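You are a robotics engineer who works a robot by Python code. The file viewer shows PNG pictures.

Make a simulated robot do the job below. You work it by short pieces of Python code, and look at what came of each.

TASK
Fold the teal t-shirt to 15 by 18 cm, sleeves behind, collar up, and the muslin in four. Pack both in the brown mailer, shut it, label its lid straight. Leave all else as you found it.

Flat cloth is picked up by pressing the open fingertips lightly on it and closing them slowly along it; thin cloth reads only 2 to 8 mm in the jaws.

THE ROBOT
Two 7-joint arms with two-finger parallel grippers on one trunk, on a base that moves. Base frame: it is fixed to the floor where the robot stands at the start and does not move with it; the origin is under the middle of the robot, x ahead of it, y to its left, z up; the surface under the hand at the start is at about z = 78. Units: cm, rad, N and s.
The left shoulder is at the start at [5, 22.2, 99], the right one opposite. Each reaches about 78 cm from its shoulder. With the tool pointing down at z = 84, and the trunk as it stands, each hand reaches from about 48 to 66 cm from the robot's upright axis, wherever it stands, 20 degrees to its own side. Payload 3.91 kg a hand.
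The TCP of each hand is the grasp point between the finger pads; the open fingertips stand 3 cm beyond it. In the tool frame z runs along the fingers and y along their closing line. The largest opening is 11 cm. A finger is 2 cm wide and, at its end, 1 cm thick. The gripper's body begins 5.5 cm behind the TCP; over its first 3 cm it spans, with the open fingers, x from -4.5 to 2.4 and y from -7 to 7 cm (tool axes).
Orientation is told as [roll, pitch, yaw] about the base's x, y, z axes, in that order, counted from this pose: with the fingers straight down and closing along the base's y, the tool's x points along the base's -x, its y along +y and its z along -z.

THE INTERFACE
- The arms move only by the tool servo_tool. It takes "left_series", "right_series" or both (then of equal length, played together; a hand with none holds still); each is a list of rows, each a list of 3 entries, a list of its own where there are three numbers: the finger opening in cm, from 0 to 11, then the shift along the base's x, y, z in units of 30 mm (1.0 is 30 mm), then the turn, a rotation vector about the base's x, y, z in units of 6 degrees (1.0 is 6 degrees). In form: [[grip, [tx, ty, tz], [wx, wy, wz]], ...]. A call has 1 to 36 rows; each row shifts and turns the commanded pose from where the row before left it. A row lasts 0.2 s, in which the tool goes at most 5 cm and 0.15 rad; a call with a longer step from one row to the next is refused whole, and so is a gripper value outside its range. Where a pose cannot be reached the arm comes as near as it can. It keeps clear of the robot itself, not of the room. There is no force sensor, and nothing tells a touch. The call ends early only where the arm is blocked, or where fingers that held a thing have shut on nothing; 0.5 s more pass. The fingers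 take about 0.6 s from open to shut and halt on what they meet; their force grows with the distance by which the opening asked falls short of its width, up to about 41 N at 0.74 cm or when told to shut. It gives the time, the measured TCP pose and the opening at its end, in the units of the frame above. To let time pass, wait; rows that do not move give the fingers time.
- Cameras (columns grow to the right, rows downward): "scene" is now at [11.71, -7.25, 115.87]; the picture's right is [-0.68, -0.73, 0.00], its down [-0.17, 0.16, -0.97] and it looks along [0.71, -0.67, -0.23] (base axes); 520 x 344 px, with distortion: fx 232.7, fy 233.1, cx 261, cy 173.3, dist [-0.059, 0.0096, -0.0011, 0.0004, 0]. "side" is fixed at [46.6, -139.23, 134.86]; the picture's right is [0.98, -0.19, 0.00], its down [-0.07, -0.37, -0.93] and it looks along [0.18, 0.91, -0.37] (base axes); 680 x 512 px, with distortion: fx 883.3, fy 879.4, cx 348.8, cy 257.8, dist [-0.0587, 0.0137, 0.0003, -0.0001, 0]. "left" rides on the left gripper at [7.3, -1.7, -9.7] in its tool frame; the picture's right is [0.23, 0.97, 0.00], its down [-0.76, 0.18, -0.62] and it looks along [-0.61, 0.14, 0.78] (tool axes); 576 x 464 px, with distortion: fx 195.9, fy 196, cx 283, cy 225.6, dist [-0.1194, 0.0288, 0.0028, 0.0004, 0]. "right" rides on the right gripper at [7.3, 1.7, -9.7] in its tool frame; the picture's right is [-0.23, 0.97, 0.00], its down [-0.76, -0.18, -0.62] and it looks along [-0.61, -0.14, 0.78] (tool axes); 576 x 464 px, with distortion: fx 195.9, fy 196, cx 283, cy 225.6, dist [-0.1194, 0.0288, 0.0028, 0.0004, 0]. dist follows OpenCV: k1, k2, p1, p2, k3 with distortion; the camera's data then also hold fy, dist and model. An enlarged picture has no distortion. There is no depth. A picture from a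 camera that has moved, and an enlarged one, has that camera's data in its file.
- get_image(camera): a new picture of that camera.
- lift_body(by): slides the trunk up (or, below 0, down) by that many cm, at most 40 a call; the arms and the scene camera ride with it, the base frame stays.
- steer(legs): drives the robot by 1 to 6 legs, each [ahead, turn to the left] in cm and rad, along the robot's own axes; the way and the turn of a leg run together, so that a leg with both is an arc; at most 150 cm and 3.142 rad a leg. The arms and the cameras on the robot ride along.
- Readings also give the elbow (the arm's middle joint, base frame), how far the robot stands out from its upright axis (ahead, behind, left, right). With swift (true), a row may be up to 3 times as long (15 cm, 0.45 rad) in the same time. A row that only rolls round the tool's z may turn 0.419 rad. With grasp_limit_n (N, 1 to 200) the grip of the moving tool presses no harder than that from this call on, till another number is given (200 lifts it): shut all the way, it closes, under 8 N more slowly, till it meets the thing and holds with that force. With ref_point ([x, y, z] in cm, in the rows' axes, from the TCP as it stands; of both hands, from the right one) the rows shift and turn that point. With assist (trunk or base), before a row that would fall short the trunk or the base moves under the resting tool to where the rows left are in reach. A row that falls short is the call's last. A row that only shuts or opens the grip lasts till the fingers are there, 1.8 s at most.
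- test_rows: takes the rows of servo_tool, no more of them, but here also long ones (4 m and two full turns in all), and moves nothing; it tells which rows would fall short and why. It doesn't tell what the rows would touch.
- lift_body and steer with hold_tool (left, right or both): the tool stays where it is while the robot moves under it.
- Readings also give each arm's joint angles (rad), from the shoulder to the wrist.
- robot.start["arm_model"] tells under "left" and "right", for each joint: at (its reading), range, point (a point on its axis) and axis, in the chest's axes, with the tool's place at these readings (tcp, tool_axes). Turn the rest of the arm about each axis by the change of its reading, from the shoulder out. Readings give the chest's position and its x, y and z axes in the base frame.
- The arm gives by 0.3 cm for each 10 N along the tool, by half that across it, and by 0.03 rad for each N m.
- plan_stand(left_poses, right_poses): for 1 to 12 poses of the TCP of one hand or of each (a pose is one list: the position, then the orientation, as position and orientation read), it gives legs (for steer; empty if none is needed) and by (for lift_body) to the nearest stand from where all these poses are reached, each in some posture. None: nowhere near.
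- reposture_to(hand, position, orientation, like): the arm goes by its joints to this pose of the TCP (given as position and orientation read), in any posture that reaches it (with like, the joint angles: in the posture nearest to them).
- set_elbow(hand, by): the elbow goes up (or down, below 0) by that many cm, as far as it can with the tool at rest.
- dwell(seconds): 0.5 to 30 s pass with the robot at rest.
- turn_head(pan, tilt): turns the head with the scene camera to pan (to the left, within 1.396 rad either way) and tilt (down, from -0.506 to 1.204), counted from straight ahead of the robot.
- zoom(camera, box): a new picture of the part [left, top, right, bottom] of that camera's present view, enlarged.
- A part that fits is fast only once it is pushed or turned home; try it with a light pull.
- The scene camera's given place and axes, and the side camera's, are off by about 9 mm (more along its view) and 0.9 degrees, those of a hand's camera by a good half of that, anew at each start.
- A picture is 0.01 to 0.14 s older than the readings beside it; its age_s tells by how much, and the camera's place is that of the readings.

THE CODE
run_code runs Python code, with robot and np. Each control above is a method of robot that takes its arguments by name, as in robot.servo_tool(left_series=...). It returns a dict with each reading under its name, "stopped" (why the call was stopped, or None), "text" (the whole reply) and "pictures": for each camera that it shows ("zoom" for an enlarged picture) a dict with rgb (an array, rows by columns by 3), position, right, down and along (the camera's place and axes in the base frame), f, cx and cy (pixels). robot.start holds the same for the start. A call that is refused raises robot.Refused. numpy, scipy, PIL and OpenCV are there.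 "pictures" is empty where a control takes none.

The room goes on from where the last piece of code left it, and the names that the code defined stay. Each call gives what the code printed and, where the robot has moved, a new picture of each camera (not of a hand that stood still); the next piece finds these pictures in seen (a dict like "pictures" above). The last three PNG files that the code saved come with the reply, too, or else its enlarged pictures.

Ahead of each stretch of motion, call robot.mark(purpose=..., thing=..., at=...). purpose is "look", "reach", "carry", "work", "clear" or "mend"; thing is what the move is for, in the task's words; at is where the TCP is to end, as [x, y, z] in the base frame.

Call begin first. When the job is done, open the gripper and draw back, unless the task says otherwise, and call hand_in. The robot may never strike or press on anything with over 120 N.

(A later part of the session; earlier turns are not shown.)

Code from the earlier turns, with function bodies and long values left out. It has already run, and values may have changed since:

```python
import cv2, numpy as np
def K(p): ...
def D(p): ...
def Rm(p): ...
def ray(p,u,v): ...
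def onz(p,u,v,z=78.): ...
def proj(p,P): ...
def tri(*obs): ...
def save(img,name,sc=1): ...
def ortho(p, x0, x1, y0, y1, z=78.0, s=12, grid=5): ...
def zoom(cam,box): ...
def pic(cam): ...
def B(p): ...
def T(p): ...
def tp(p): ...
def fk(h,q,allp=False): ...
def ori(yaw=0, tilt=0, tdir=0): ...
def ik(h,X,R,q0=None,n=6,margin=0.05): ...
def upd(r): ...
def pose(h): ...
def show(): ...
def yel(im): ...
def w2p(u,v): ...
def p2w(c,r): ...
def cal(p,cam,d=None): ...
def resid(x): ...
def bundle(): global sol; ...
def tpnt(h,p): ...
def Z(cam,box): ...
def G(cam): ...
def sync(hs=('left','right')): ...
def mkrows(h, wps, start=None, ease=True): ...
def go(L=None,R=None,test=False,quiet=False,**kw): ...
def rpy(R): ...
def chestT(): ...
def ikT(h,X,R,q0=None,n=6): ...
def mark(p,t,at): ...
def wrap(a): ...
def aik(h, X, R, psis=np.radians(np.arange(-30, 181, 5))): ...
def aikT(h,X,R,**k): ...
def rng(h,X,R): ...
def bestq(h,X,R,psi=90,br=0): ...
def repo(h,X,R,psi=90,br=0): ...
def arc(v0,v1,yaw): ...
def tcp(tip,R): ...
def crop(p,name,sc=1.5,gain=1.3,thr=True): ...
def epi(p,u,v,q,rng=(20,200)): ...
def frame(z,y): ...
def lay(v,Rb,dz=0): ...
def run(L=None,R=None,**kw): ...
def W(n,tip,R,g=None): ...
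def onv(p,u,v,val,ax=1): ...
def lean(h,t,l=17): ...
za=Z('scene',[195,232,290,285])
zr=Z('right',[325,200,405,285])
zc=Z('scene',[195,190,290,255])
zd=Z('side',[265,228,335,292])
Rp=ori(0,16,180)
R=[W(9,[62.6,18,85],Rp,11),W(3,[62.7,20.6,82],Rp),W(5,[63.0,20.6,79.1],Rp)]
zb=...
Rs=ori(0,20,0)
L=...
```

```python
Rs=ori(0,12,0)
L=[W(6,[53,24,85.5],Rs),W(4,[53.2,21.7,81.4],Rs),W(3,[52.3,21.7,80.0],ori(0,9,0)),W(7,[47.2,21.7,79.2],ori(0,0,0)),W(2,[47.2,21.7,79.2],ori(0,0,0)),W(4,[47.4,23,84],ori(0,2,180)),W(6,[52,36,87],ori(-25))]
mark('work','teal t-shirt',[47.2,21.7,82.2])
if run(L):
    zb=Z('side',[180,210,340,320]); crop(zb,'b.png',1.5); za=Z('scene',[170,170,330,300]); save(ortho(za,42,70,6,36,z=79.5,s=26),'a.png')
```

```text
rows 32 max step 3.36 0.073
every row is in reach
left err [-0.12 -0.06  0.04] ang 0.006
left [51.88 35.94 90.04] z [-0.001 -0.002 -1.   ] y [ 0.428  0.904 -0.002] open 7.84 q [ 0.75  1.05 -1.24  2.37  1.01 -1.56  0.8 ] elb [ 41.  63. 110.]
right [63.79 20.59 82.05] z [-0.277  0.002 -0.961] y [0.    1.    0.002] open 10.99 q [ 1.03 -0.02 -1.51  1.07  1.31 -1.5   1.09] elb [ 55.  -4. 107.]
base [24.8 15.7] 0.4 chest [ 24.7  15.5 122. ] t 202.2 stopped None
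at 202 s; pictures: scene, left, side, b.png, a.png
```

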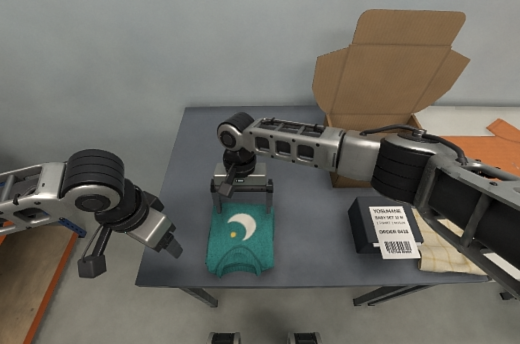

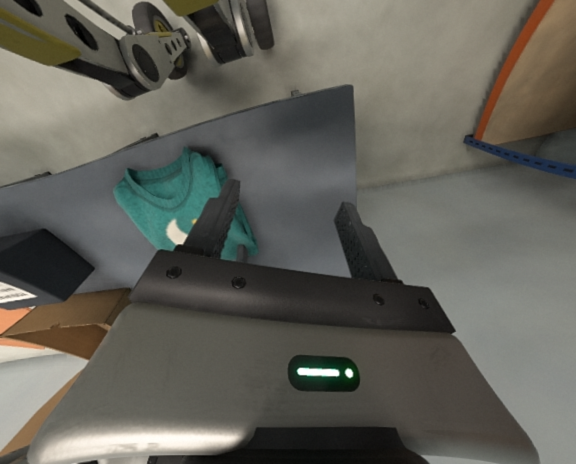

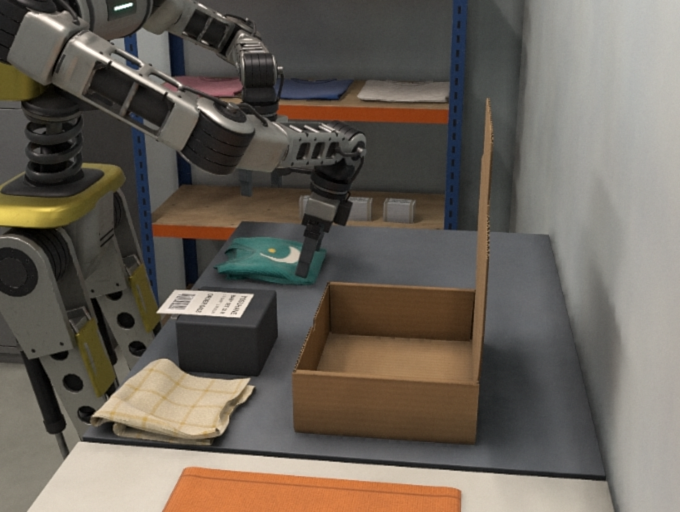

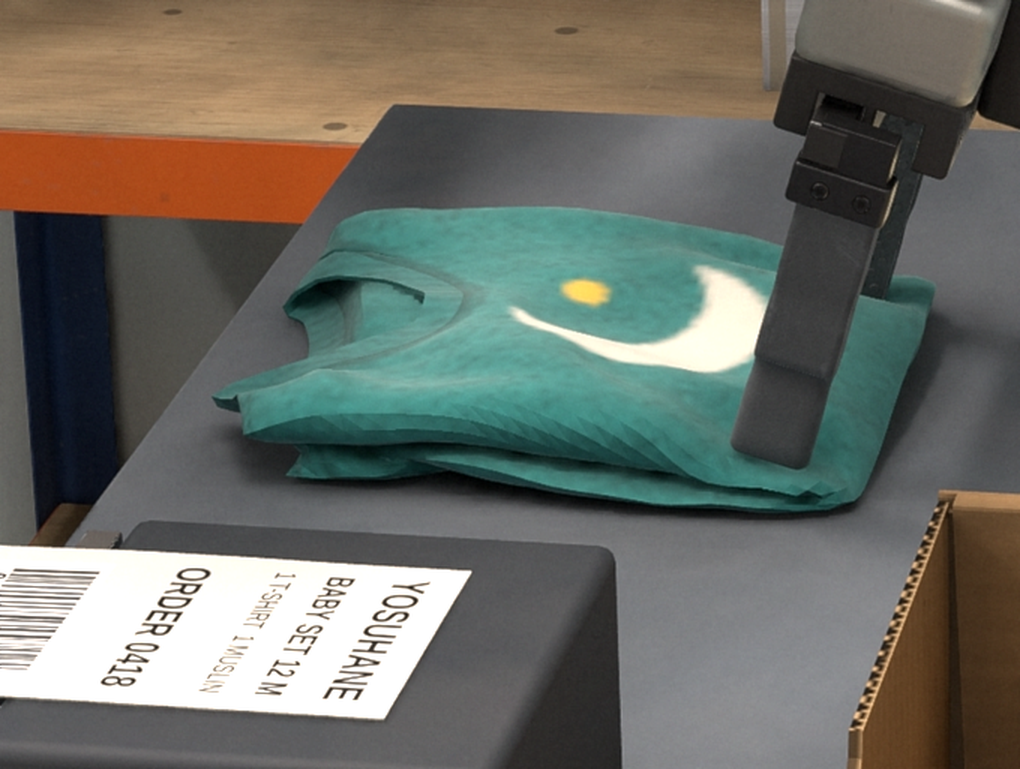

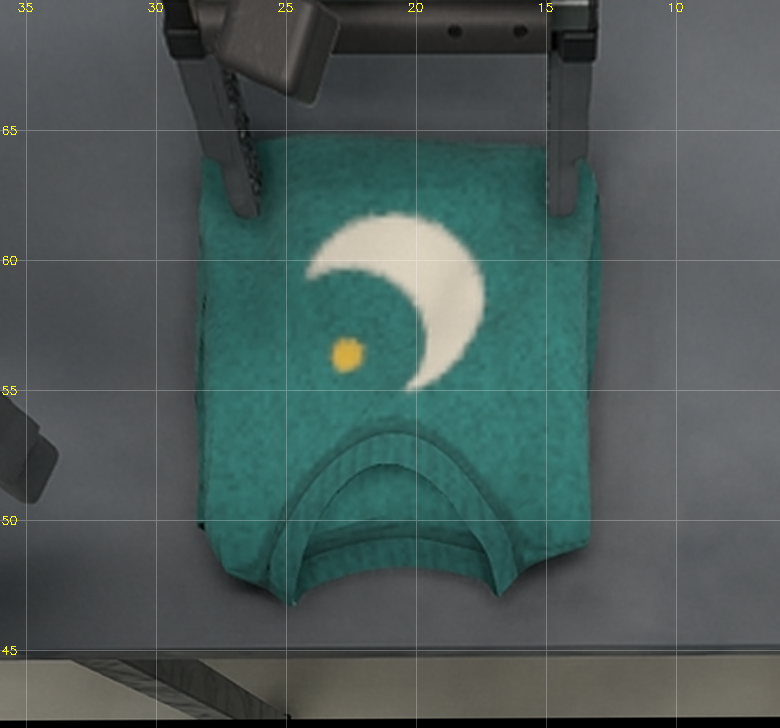

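```python
mark('clear','teal t-shirt',[58,-8,96])
R=[W(4,[63,20.6,83.5],Rp),(9,[60,0,94],ori(45),5),(5,[56,-14,97],ori(80),4)]
if run(R=R):
    zb=Z('side',[180,210,340,320]); crop(zb,'b.png',1.5); za=Z('scene',[170,170,330,300]); save(ortho(za,42,70,6,36,z=79.5,s=26),'a.png'); zs=Z('side',[80,345,280,460]); crop(zs,'c.png',1.5,1.1)
```

```text
rows 18 max step 3.21 0.122
every row is in reach
right err [-0.04 -0.02 -0.08] ang 0.008
left [51.91 35.94 90.02] z [-0.002  0.001 -1.   ] y [0.424 0.906 0.   ] open 7.84 q [ 0.75  1.05 -1.24  2.37  1.01 -1.57  0.81] elb [ 41.  63. 110.]
right [ 55.96 -14.02  96.92] z [ 0.004 -0.004 -1.   ] y [-0.984  0.179 -0.005] open 3.89 q [ 1.24  1.39 -1.46  2.3   1.38 -1.45 -0.47] elb [ 37. -36. 120.]
base [24.8 15.7] 0.4 chest [ 24.8  15.5 121.9] t 206.4 stopped None
at 206 s; pictures: scene, right, side, b.png, a.png, c.png
```

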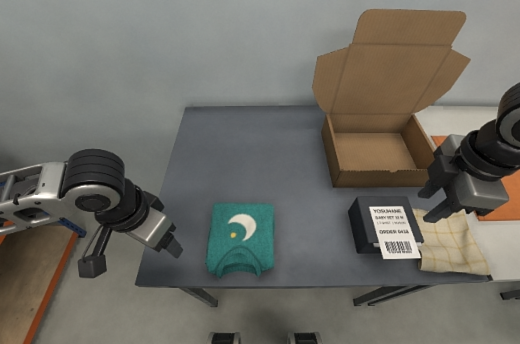

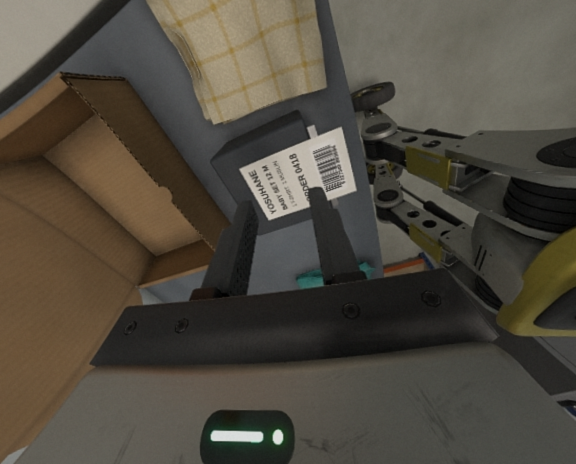

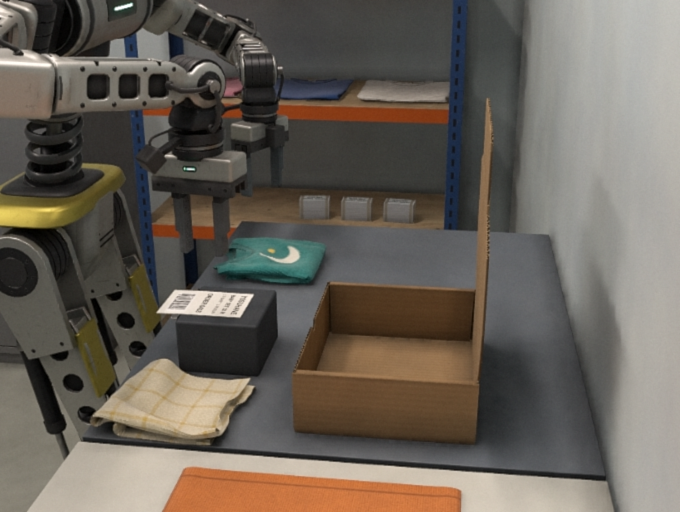

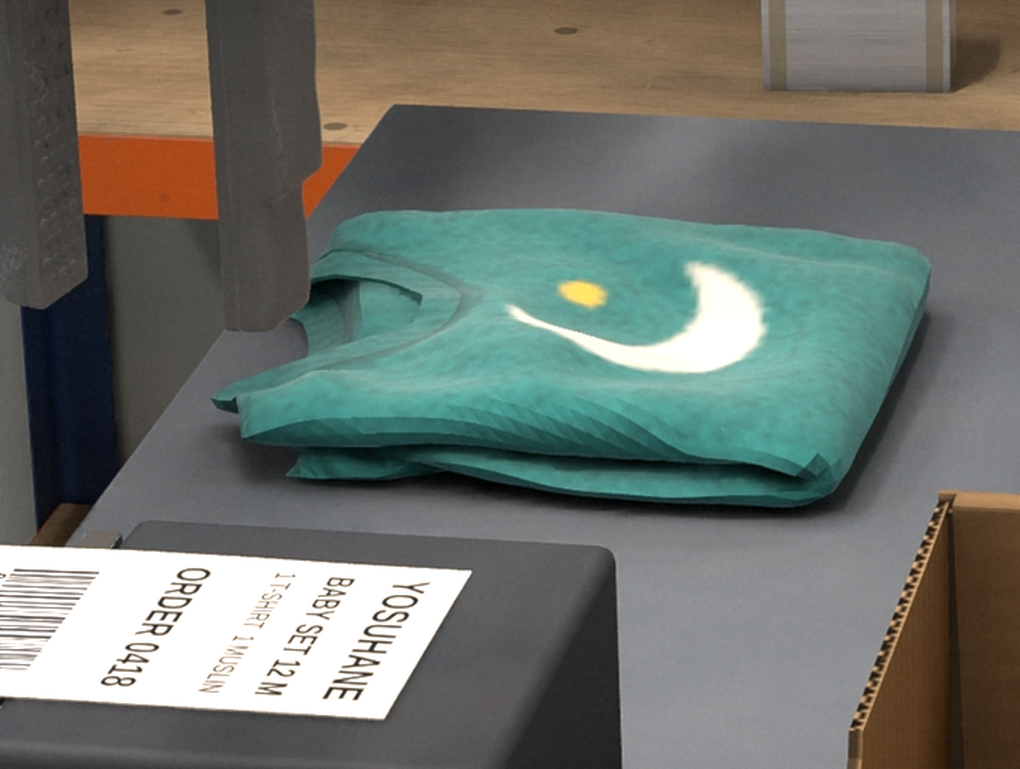

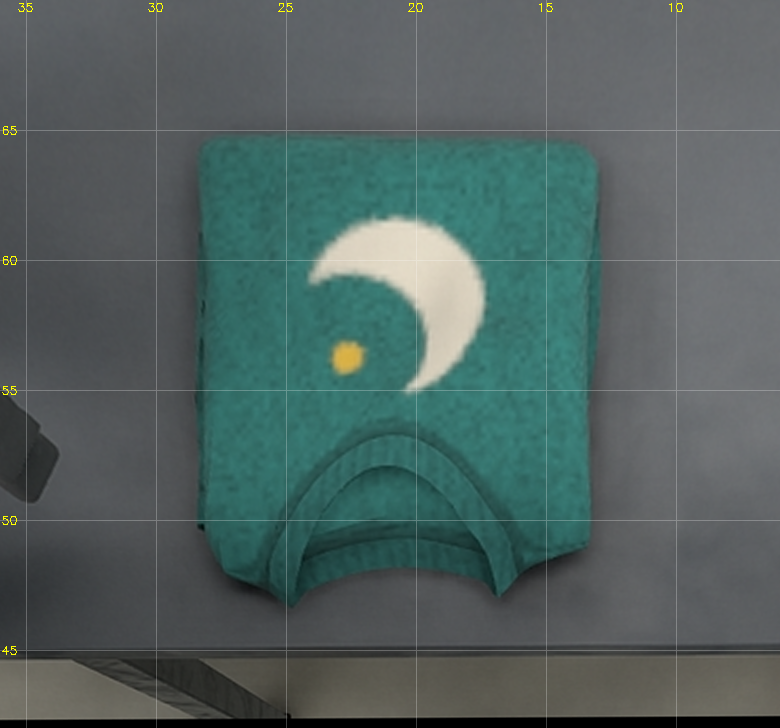

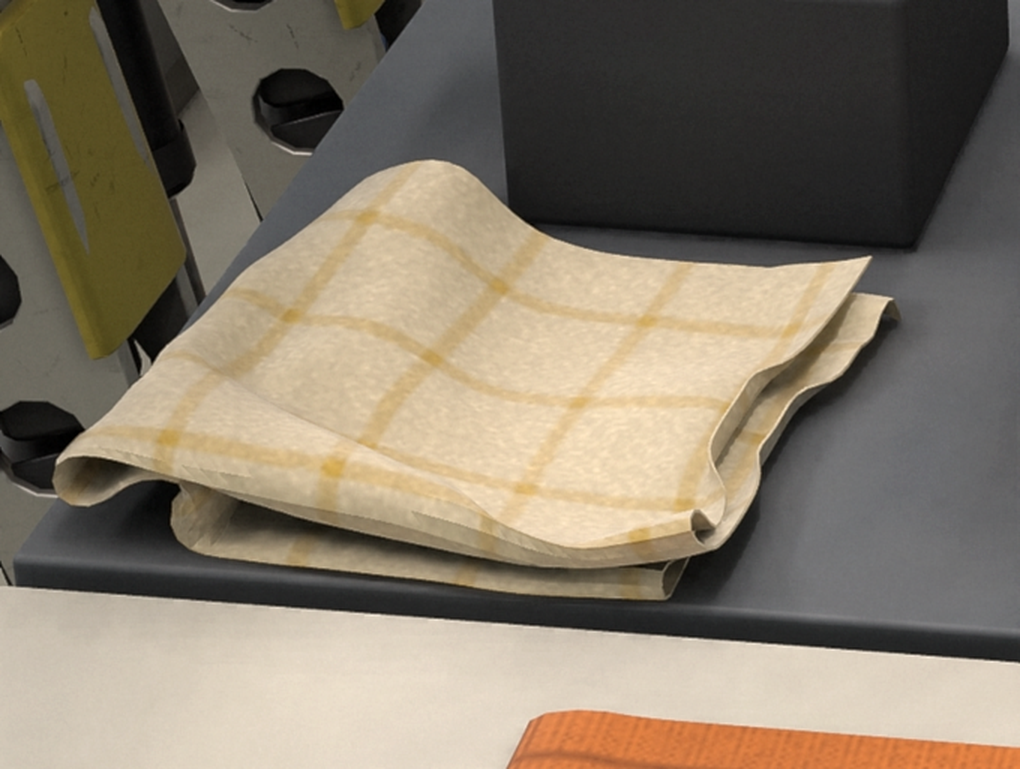

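```python
zr=Z('right',[130,0,350,140]); zh=Z('scene',[400,195,500,290])
save(np.hstack([ortho(zr,42,70,-40,-15,z=79.3,s=20),ortho(zh,42,70,-40,-15,z=79.3,s=20)]),'a.png'); crop(zh,'b.png',1.8,1.1)
```

```text
at 206 s; pictures: a.png, b.png
```

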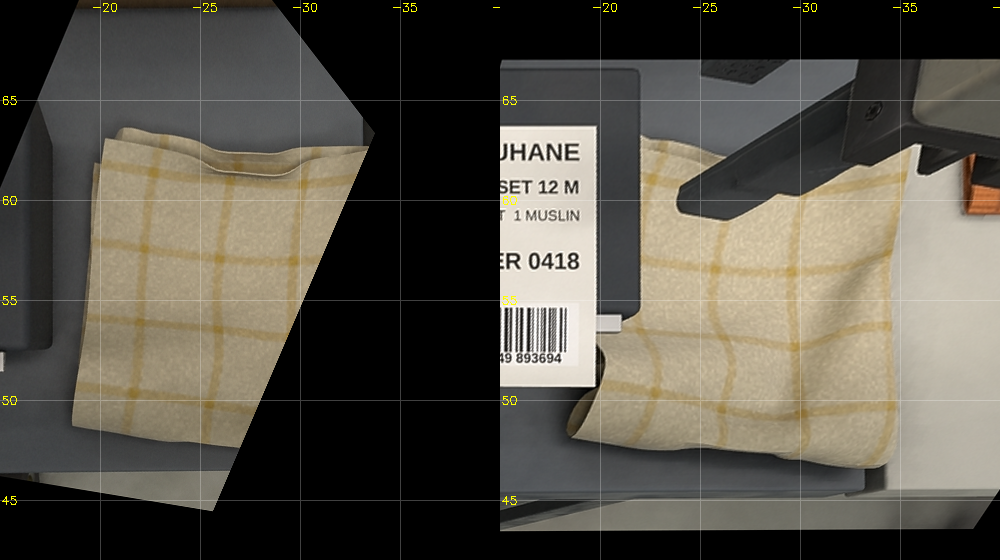

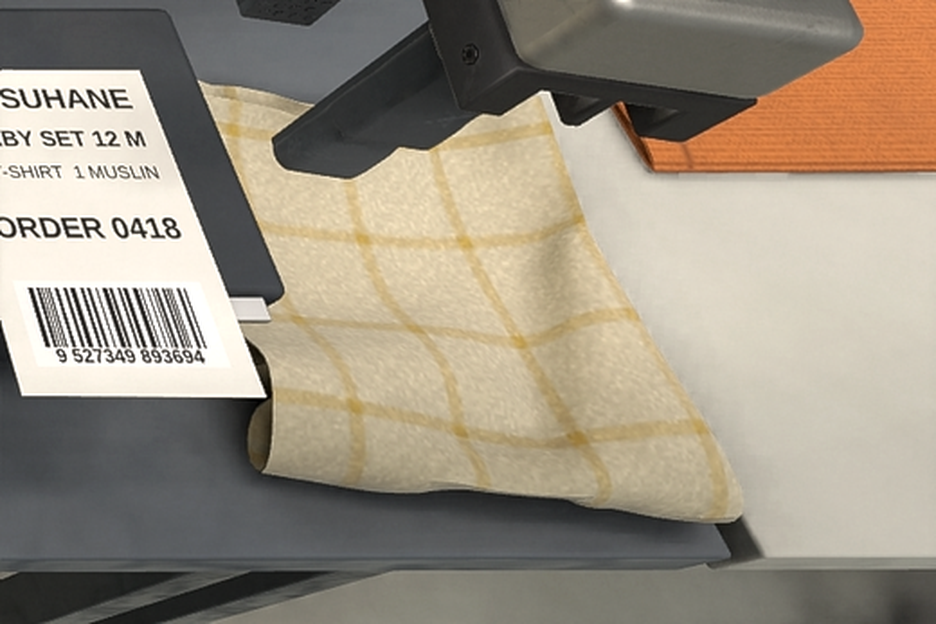

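```python
sync()
mark('reach','muslin',[48.7,-26.3,81])
Rm_=ori(86)
R=[(6,[50,-25.8,88],Rm_,2.9),(3,[48.6,-26.3,83.6],None,None)]
if run(R=R):
    zr=Z('right',[180,90,400,270]); crop(zr,'a.png',1.4,1.2)
```

```text
rows 9 max step 3.62 0.018
every row is in reach
right err [-0.03  0.01  0.01] ang 0.003
left [51.9  35.93 90.03] z [-0.002  0.001 -1.   ] y [0.426 0.905 0.   ] open 7.84 q [ 0.75  1.05 -1.24  2.37  1.01 -1.57  0.81] elb [ 41.  63. 110.]
right [ 48.57 -26.29  83.61] z [ 0.     0.002 -1.   ] y [-0.998  0.068  0.   ] open 2.89 q [ 0.92  1.65 -1.71  2.07  1.17 -0.86 -0.93] elb [ 30. -37. 122.]
base [24.8 15.7] 0.4 chest [ 24.8  15.5 121.9] t 208.7 stopped None
at 209 s; pictures: scene, right, side, a.png
```

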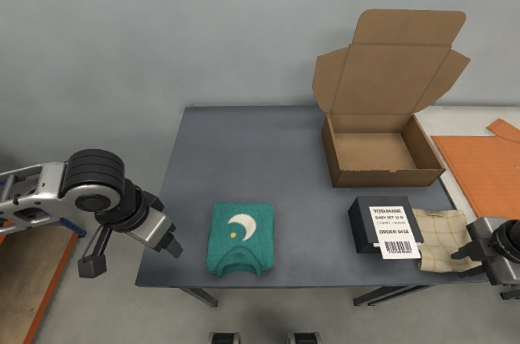

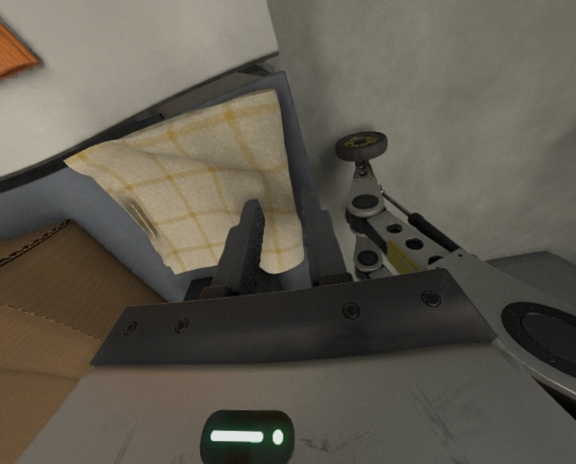

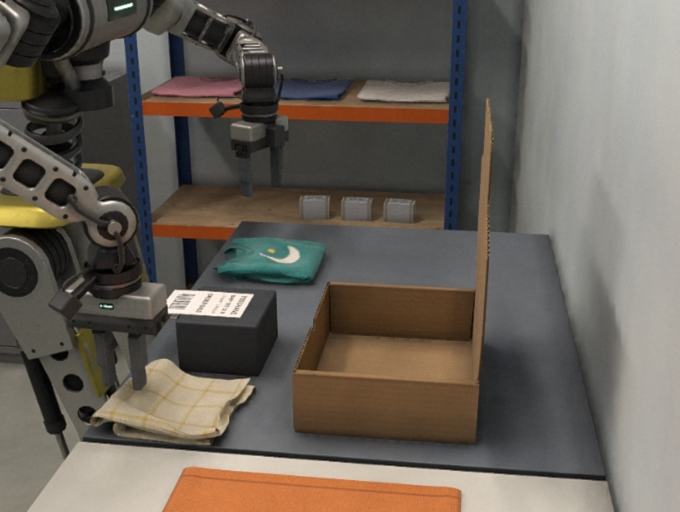

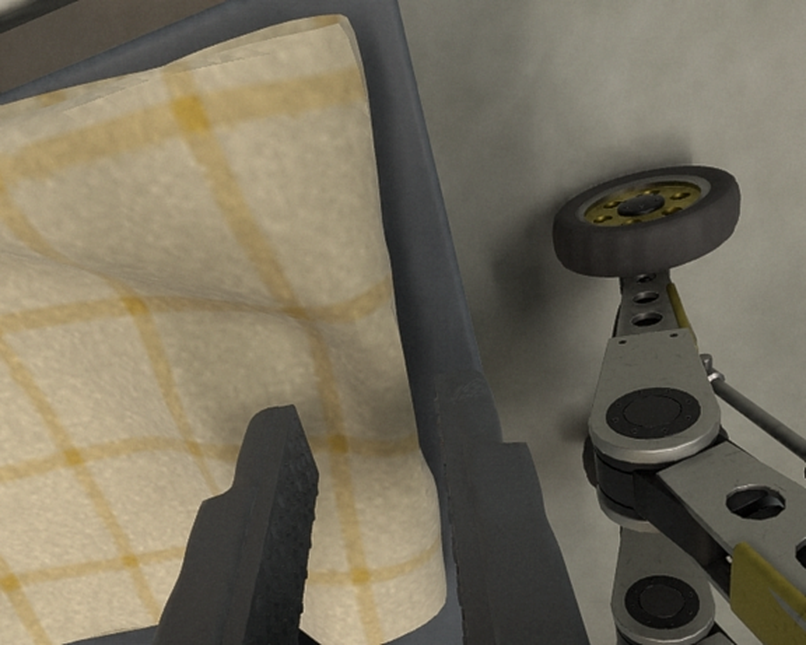

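```python
go(R=[(3,[48.6,-26.3,81.9],None,None),(2,[48.6,-26.3,81.15],None,None)])
go(R=[(6,[49.6,-26.4,81.15],None,0.6),(1,None,None,0)])
mark('carry','muslin',[80.8,-9,82.5])
R=[(4,[51,-26.4,86],None,None),(7,[58,-26.4,97],ori(70),None),(6,[66,-26,106],ori(35),None)]
if run(R=R):
    zs=Z('side',[230,100,480,400]); crop(zs,'c.png',1.5,1.1)
```

```text
right err [ 0.01 -0.02  0.11] ang 0.004
left [51.9  35.94 90.03] z [ 0.  0. -1.] y [0.426 0.905 0.   ] open 7.84 q [ 0.75  1.05 -1.24  2.37  1.01 -1.57  0.81] elb [ 41.  63. 110.]
right [ 48.61 -26.32  81.26] z [ 0.002  0.002 -1.   ] y [-0.998  0.068 -0.002] open 2.88 q [ 0.88  1.59 -1.74  2.01  1.13 -0.81 -0.9 ] elb [ 31. -36. 121.]
base [24.8 15.7] 0.4 chest [ 24.8  15.6 121.9] t 209.9 stopped None
right err [-0.09  0.01  0.22] ang 0.005
left [51.88 35.96 90.03] z [ 0.  0. -1.] y [0.426 0.905 0.   ] open 7.84 q [ 0.75  1.05 -1.24  2.37  1.01 -1.57  0.81] elb [ 41.  63. 110.]
right [ 49.51 -26.39  81.37] z [-0.003  0.003 -1.   ] y [-0.998  0.068  0.003] open 0.62 q [ 0.89  1.57 -1.72  1.99  1.16 -0.83 -0.92] elb [ 31. -36. 120.]
base [24.8 15.7] 0.4 chest [ 24.8  15.6 121.9] t 216.4 stopped None
rows 17 max step 2.08 0.102
every row is in reach
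right err [-0.    0.04  0.07] ang 0.005
left [51.91 35.93 90.02] z [-0.002  0.001 -1.   ] y [0.426 0.905 0.   ] open 7.84 q [ 0.75  1.05 -1.24  2.37  1.01 -1.57  0.81] elb [ 41.  63. 110.]
right [ 66.   -25.96 106.07] z [-0.003  0.004 -1.   ] y [-0.575  0.818  0.005] open 0.31 q [ 1.44  1.34 -1.31  1.73  1.57 -1.71 -0.22] elb [ 39. -35. 121.]
base [24.8 15.7] 0.4 chest [ 24.8  15.5 121.9] t 220.4 stopped None
at 221 s; pictures: scene, right, side, c.png
```

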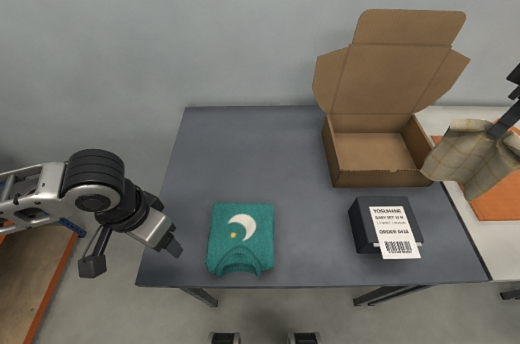

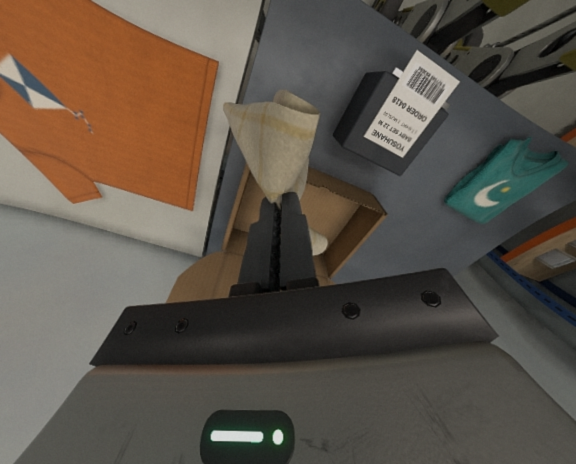

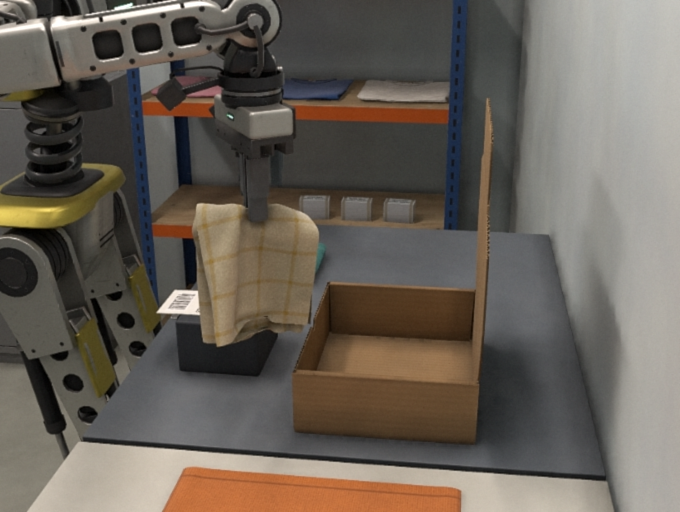

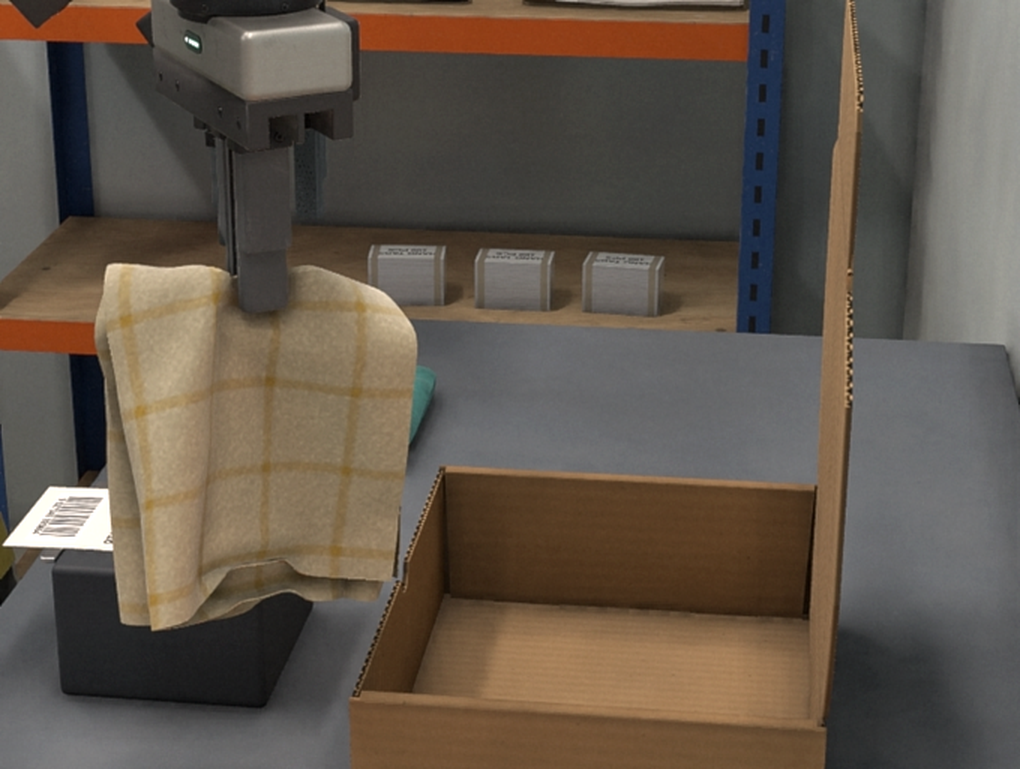

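```python
R=[W(6,[78.5,-25.5,103],ori(5)),W(3,[80.7,-25.5,100],ori(0)),W(3,[80.7,-25.3,95],ori(0,4,-90)),W(4,[80.7,-21.5,91.8],ori(0,8,-90)),W(5,[80.7,-16,88],ori(0,13,-90)),W(5,[80.7,-11,83.5],ori(0,18,-90)),W(5,[80.7,-8.3,79.4],ori(0,20,-90))]
if run(R=R):
    zs=Z('side',[280,250,500,420]); crop(zs,'c.png',1.5,1.2); zr=Z('right',[30,60,400,330]); crop(zr,'a.png',1.5,1.3)
```

```text
rows 31 max step 2.86 0.087
every row is in reach
right err [-0.03  0.01  0.04] ang 0.006
left [51.9  35.92 90.03] z [-0.002  0.001 -1.   ] y [0.426 0.905 0.   ] open 7.84 q [ 0.75  1.05 -1.25  2.37  1.01 -1.57  0.81] elb [ 41.  63. 110.]
right [80.67 -7.27 82.26] z [-0.    -0.339 -0.941] y [-0.006  0.941 -0.339] open 0.31 q [ 1.17  0.29 -1.59  0.79  1.08 -1.4   0.62] elb [ 57. -13. 111.]
base [24.8 15.7] 0.4 chest [ 24.8  15.5 121.9] t 228.7 stopped None
at 229 s; pictures: scene, right, side, c.png, a.png
```

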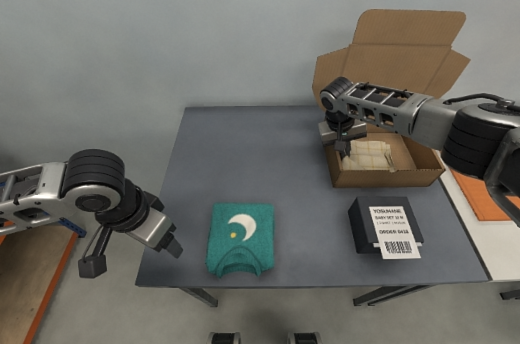

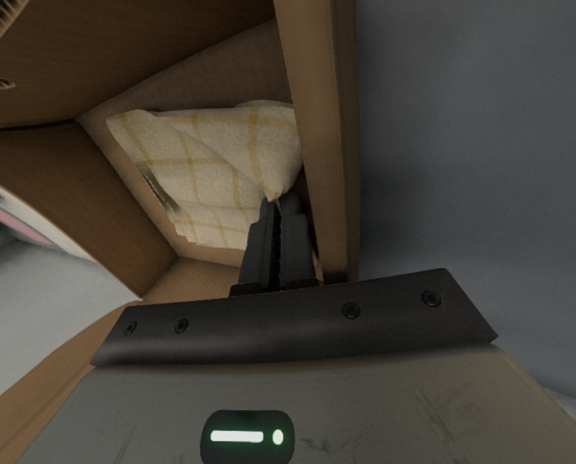

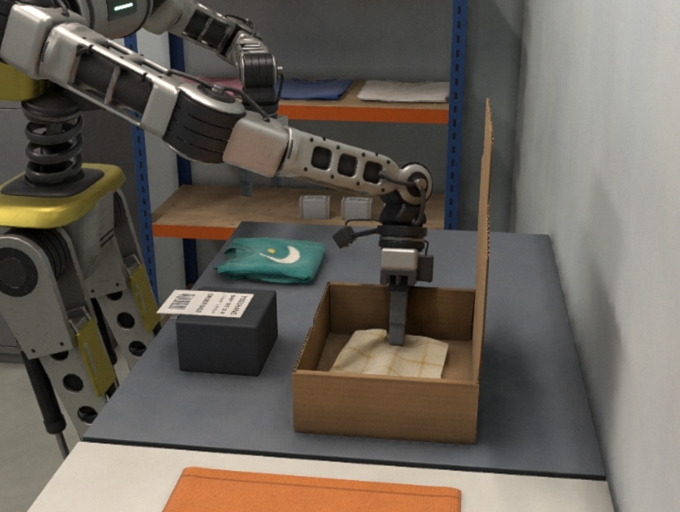

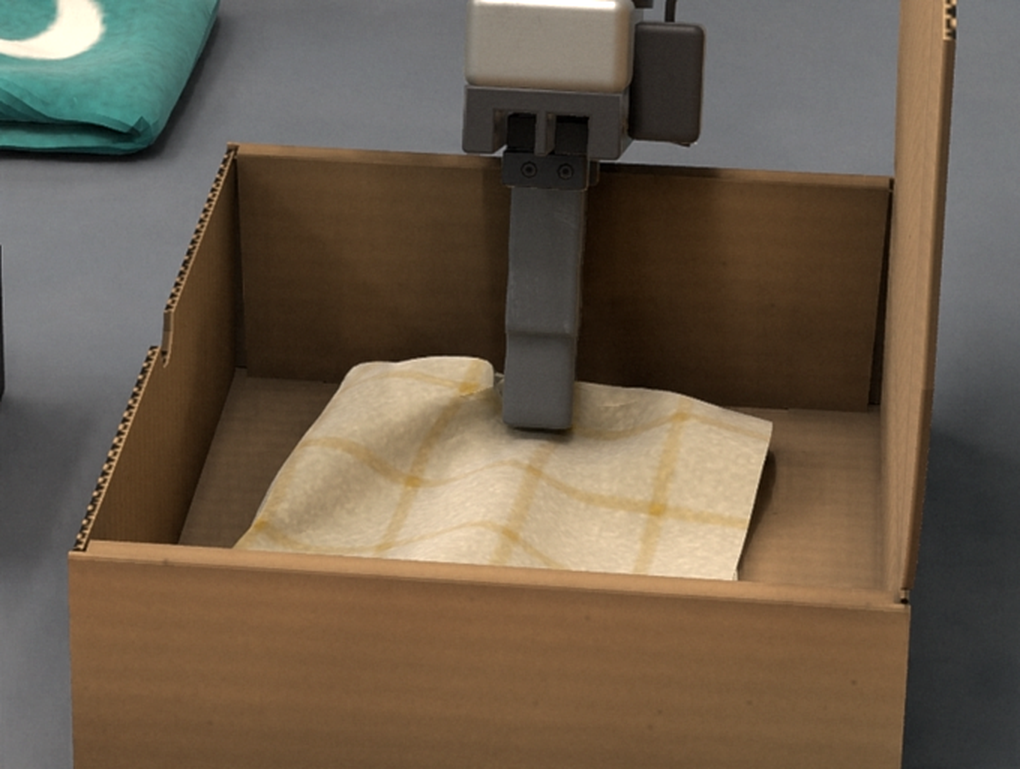

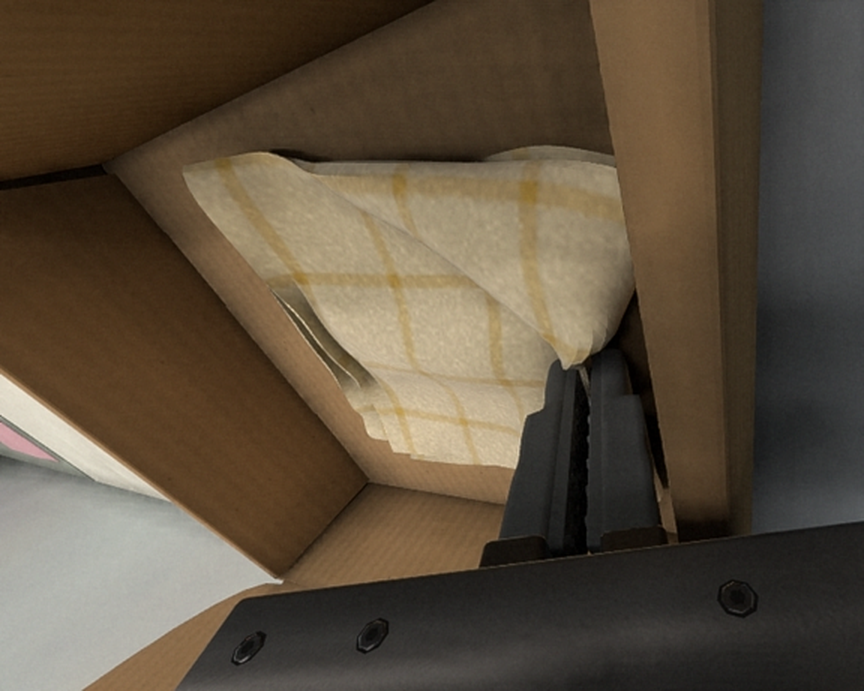

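```python
mark('clear','muslin',[66,-4,98])
R=[W(3,[80.7,-8.2,79.3],ori(0,3,-90)),W(3,[80.7,-7.7,79.7],ori(0,0,-90),2.6),W(4,[80.3,-7.5,86],ori(0)),W(7,[66,-2,95],ori(40),4)]
if run(R=R):
    zs=Z('side',[280,250,500,420]); crop(zs,'c.png',1.5,1.2); zh=Z('scene',[320,110,450,195]); crop(zh,'a.png',2,1.2); save(ortho(G('right'),66,95,-33,0,z=79,s=20),'b.png')
```

```text
rows 17 max step 3.59 0.1
every row is in reach
right err [ 0.02 -0.05 -0.02] ang 0.005
left [51.91 35.96 90.01] z [-0.002  0.001 -1.   ] y [0.426 0.905 0.   ] open 7.84 q [ 0.75  1.05 -1.25  2.37  1.01 -1.56  0.81] elb [ 41.  63. 110.]
right [66.02 -2.05 97.98] z [ 0.004  0.001 -1.   ] y [-0.644  0.765 -0.002] open 4.01 q [ 1.3   0.82 -1.4   1.93  1.38 -1.6   0.4 ] elb [ 51. -27. 116.]
base [24.8 15.7] 0.4 chest [ 24.8  15.5 122. ] t 232.8 stopped None
at 233 s; pictures: scene, right, side, c.png, a.png, b.png
```

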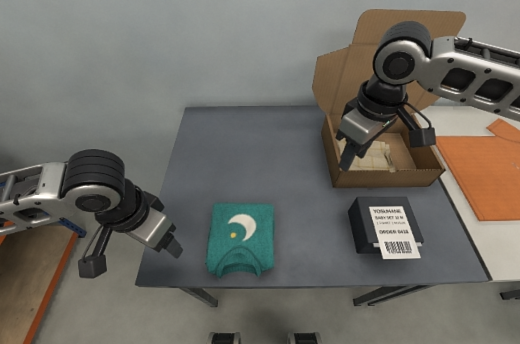

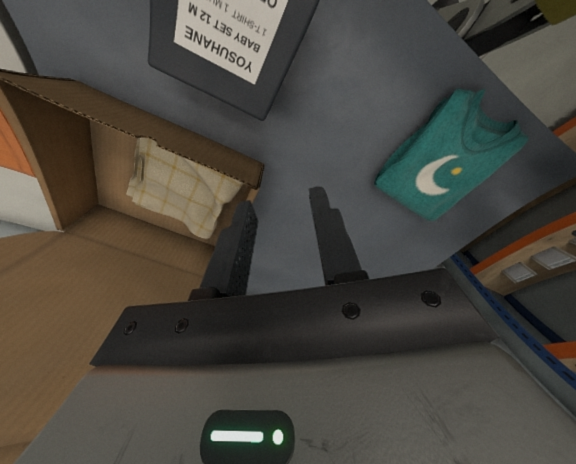

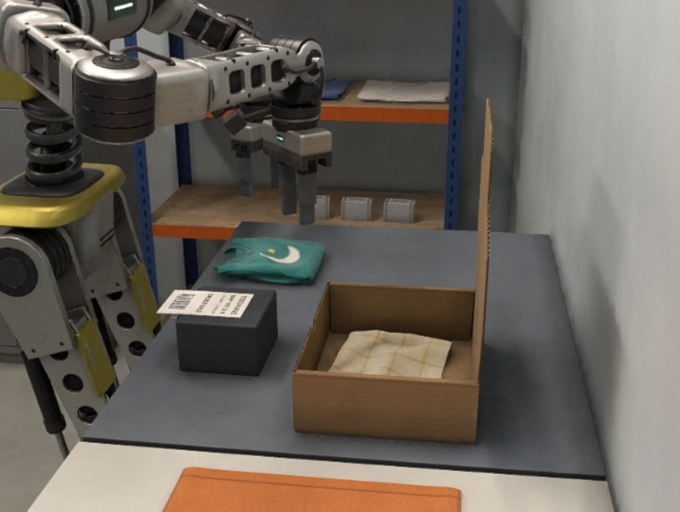

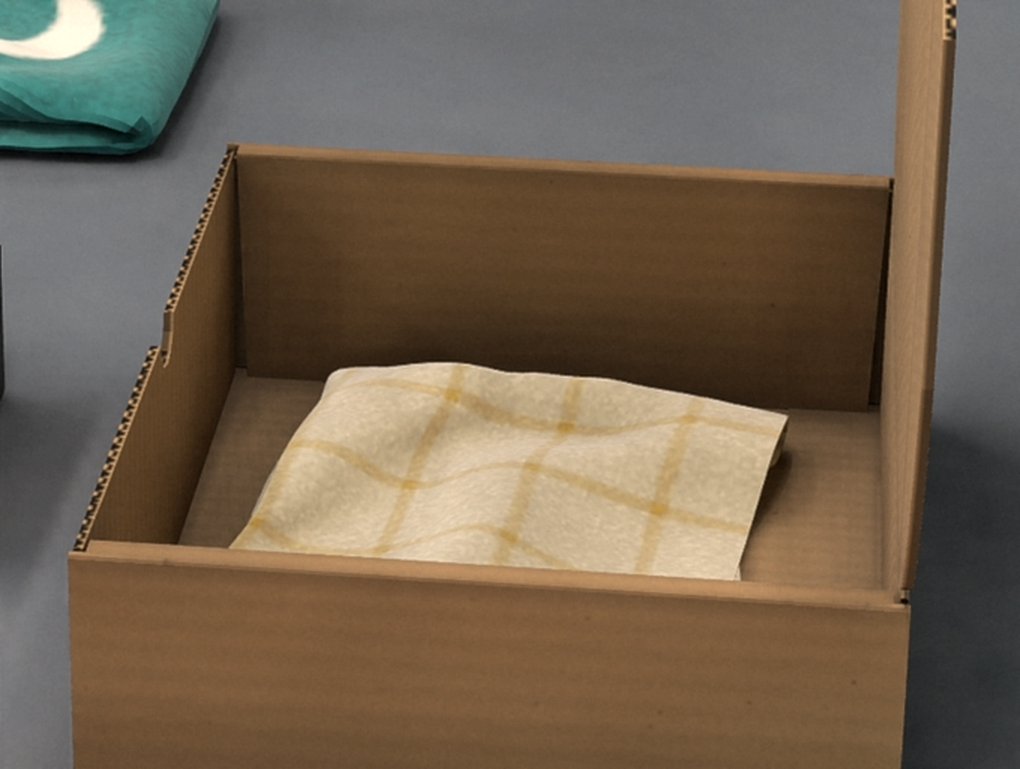

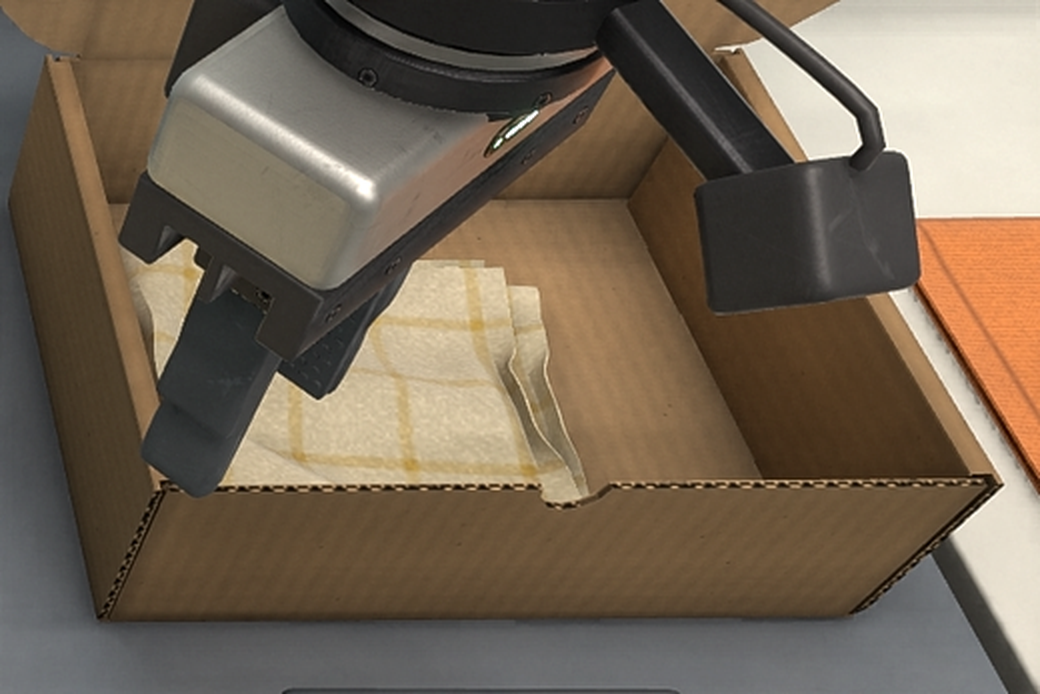

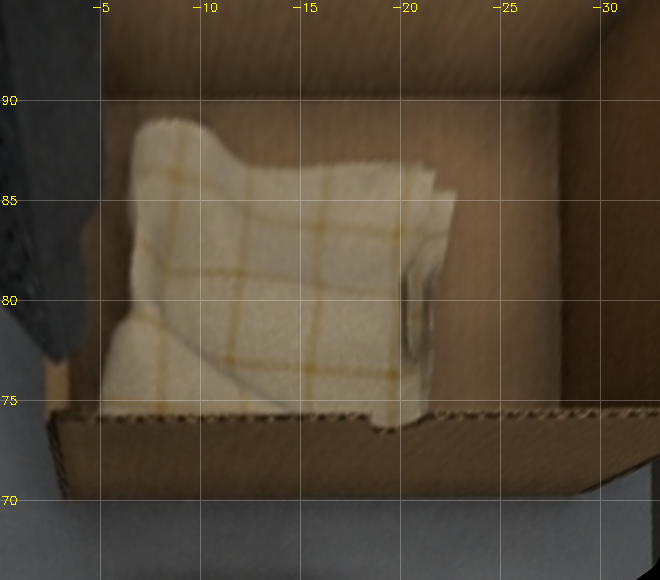

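```python
sync()
mark('reach','teal t-shirt',[55.5,28,81.3])
Rl=ori(0,15,-90); Rr=ori(0,15,90)
L=[W(9,[55.5,29.5,86],Rl,3.0),W(3,[55.5,27.35,82],Rl)]
R=[W(9,[56,11,87],Rr,3.0),W(3,[55.5,14.3,82],Rr)]
r=go(L=L+[W(4,[55.5,27.3,78.4],Rl),W(4,[55.5,26.2,78.4],Rl,.8)],R=R+[W(4,[55.5,14.3,78.4],Rr),W(4,[55.5,15.4,78.4],Rr,.8)],test=True)
if 'every row' in r['text'] and run(L,R):
    zl=Z('left',[180,90,400,280]); crop(zl,'a.png',1.3,1.2); zr=Z('right',[170,90,390,280]); crop(zr,'b.png',1.3,1.3)
```

```text
rows 20 max step 2.37 0.083
every row is in reach
rows 12 max step 2.37 0.083
every row is in reach
left err [ 0.02 -0.   -0.04] ang 0.005
right err [-0.13  0.08  0.01] ang 0.0
left [55.52 28.12 84.86] z [ 0.001 -0.26  -0.966] y [ 0.005  0.966 -0.26 ] open 3.04 q [ 0.64  0.84 -1.22  2.11  0.98 -1.3   1.14] elb [ 43.  59. 105.]
right [55.37 13.6  84.91] z [-0.     0.259 -0.966] y [-0.     0.966  0.259] open 3.11 q [ 0.9   0.53 -1.52  2.    0.95 -1.28  1.47] elb [ 51. -20. 105.]
base [24.8 15.7] 0.4 chest [ 24.8  15.5 121.9] t 235.8 stopped None
at 236 s; pictures: scene, right, left, side, a.png, b.png
```

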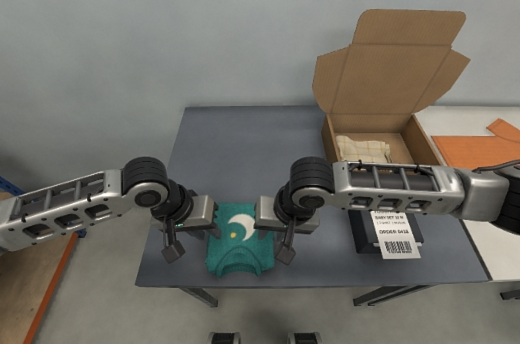

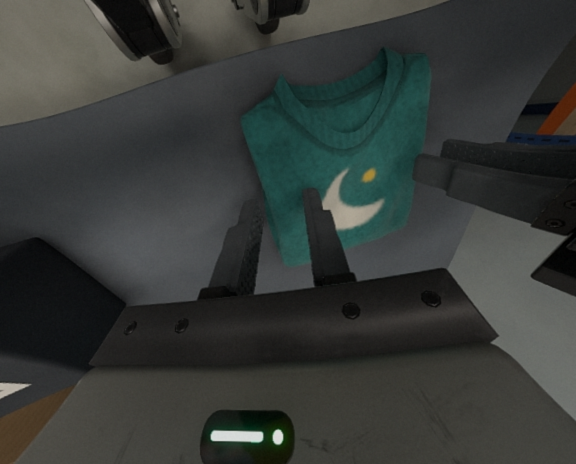

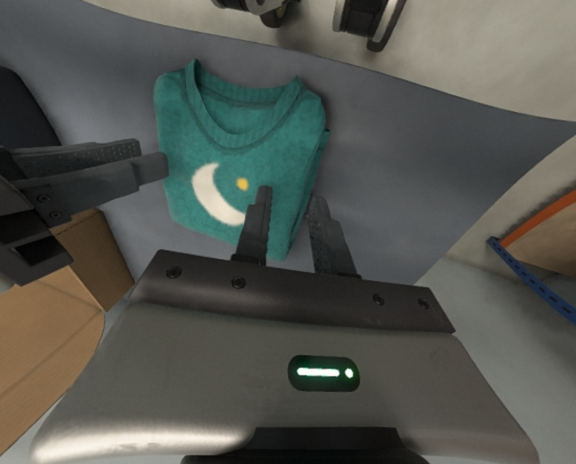

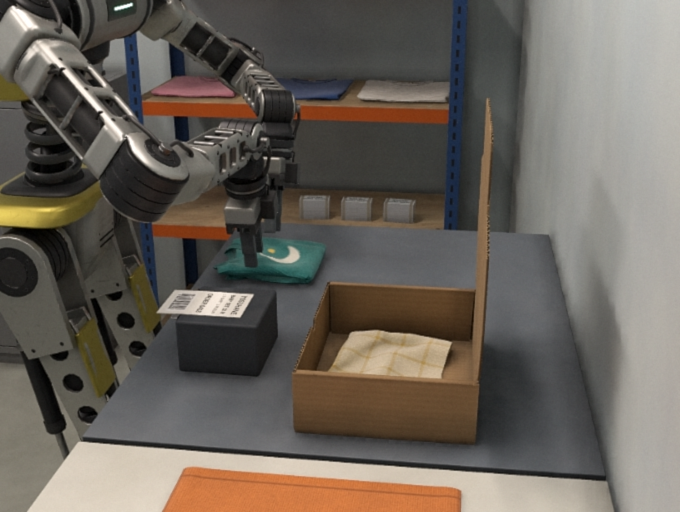

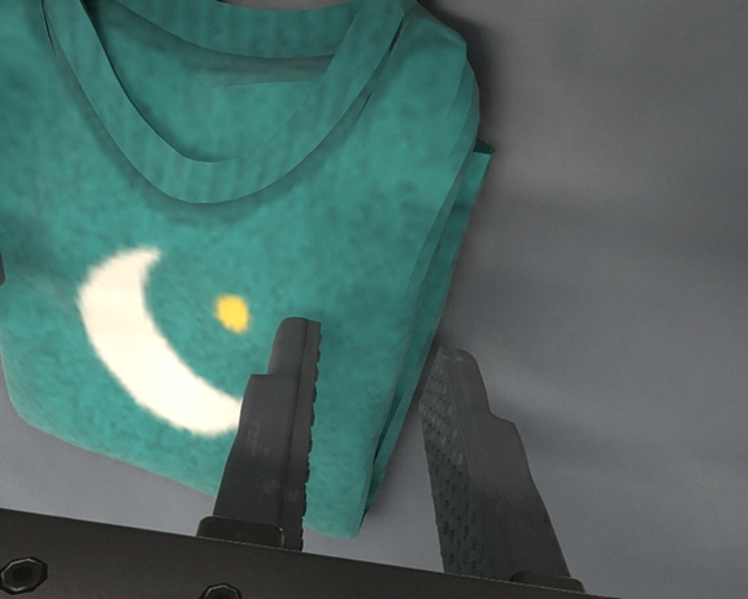

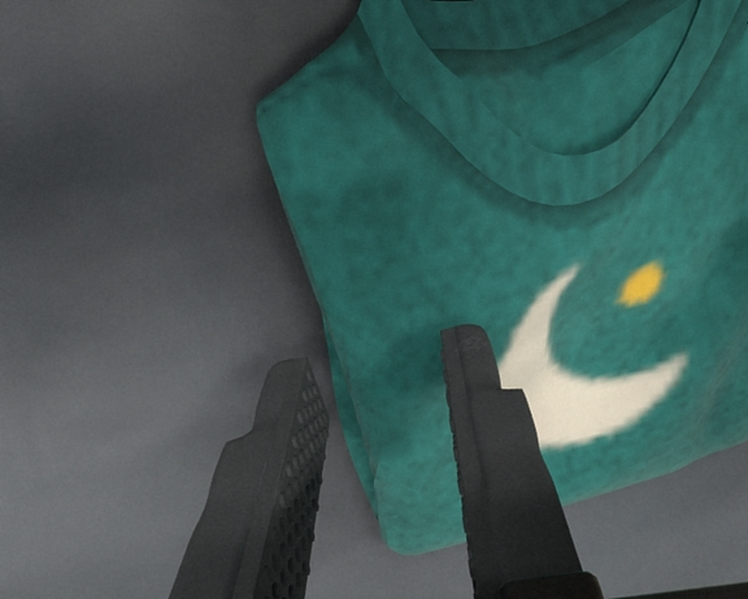

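```python
go(L=[W(4,[55.5,27.3,79.3],Rl,3.4),W(3,[55.5,27.3,78.4],Rl)],R=[W(4,[55.6,14.2,79.3],Rr,3.4),W(3,[55.6,14.2,78.4],Rr)])
go(L=[W(8,[55.5,26.15,78.35],Rl,0.9),(1,None,None,0)],R=[W(8,[55.6,15.35,78.35],Rr,0.9),(1,None,None,0)])
zb=Z('side',[180,210,340,320]); crop(zb,'a.png',1.2)
mark('carry','teal t-shirt',[80.8,-10.5,83])
go(L=[W(7,[55.5,26.4,83.5],Rl)],R=[W(7,[55.6,15.1,83.5],Rr)])
zb=Z('side',[180,190,340,300]); crop(zb,'b.png',1.5); za=Z('scene',[180,190,310,300]); crop(za,'c.png',1.6)
```

```text
left err [-0.05  0.01  0.3 ] ang 0.004
right err [-0.04  0.06  0.31] ang 0.002
left [55.45 28.09 81.6 ] z [ 0.003 -0.259 -0.966] y [-0.001  0.966 -0.259] open 3.34 q [ 0.59  0.82 -1.24  2.03  0.92 -1.23  1.11] elb [ 42.  58. 104.]
right [55.56 13.49 81.61] z [ 0.002  0.259 -0.966] y [-0.001  0.966  0.259] open 3.41 q [ 0.86  0.52 -1.57  1.91  0.9  -1.2   1.43] elb [ 50. -19. 104.]
base [24.8 15.7] 0.4 chest [ 24.7  15.5 121.9] t 237.3 stopped None
left err [ 0.04 -0.13  0.34] ang 0.011
right err [-0.05  0.18  0.35] ang 0.013
left [55.54 26.8  81.59] z [ 0.007 -0.262 -0.965] y [ 0.007  0.965 -0.262] open 0.62 q [ 0.59  0.78 -1.25  2.02  0.9  -1.25  1.13] elb [ 43.  57. 104.]
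right [55.55 14.75 81.6 ] z [-0.003  0.271 -0.963] y [-0.002  0.963  0.271] open 0.52 q [ 0.86  0.48 -1.56  1.89  0.91 -1.2   1.44] elb [ 51. -18. 104.]
base [24.8 15.7] 0.4 chest [ 24.7  15.5 121.9] t 240.0 stopped None
left err [-0.05 -0.04  0.02] ang 0.007
right err [-0.02  0.09  0.04] ang 0.008
left [55.45 27.14 86.42] z [ 0.004 -0.255 -0.967] y [ 0.005  0.967 -0.255] open 0.61 q [ 0.65  0.81 -1.19  2.15  0.98 -1.37  1.18] elb [ 43.  58. 105.]
right [55.58 14.41 86.44] z [-0.004  0.266 -0.964] y [0.001 0.964 0.266] open 0.5 q [ 0.92  0.5  -1.5   2.01  0.98 -1.31  1.48] elb [ 52. -19. 106.]
base [24.8 15.7] 0.4 chest [ 24.8  15.5 121.9] t 241.9 stopped None
at 242 s; pictures: scene, right, left, side, a.png, b.png, c.png
```

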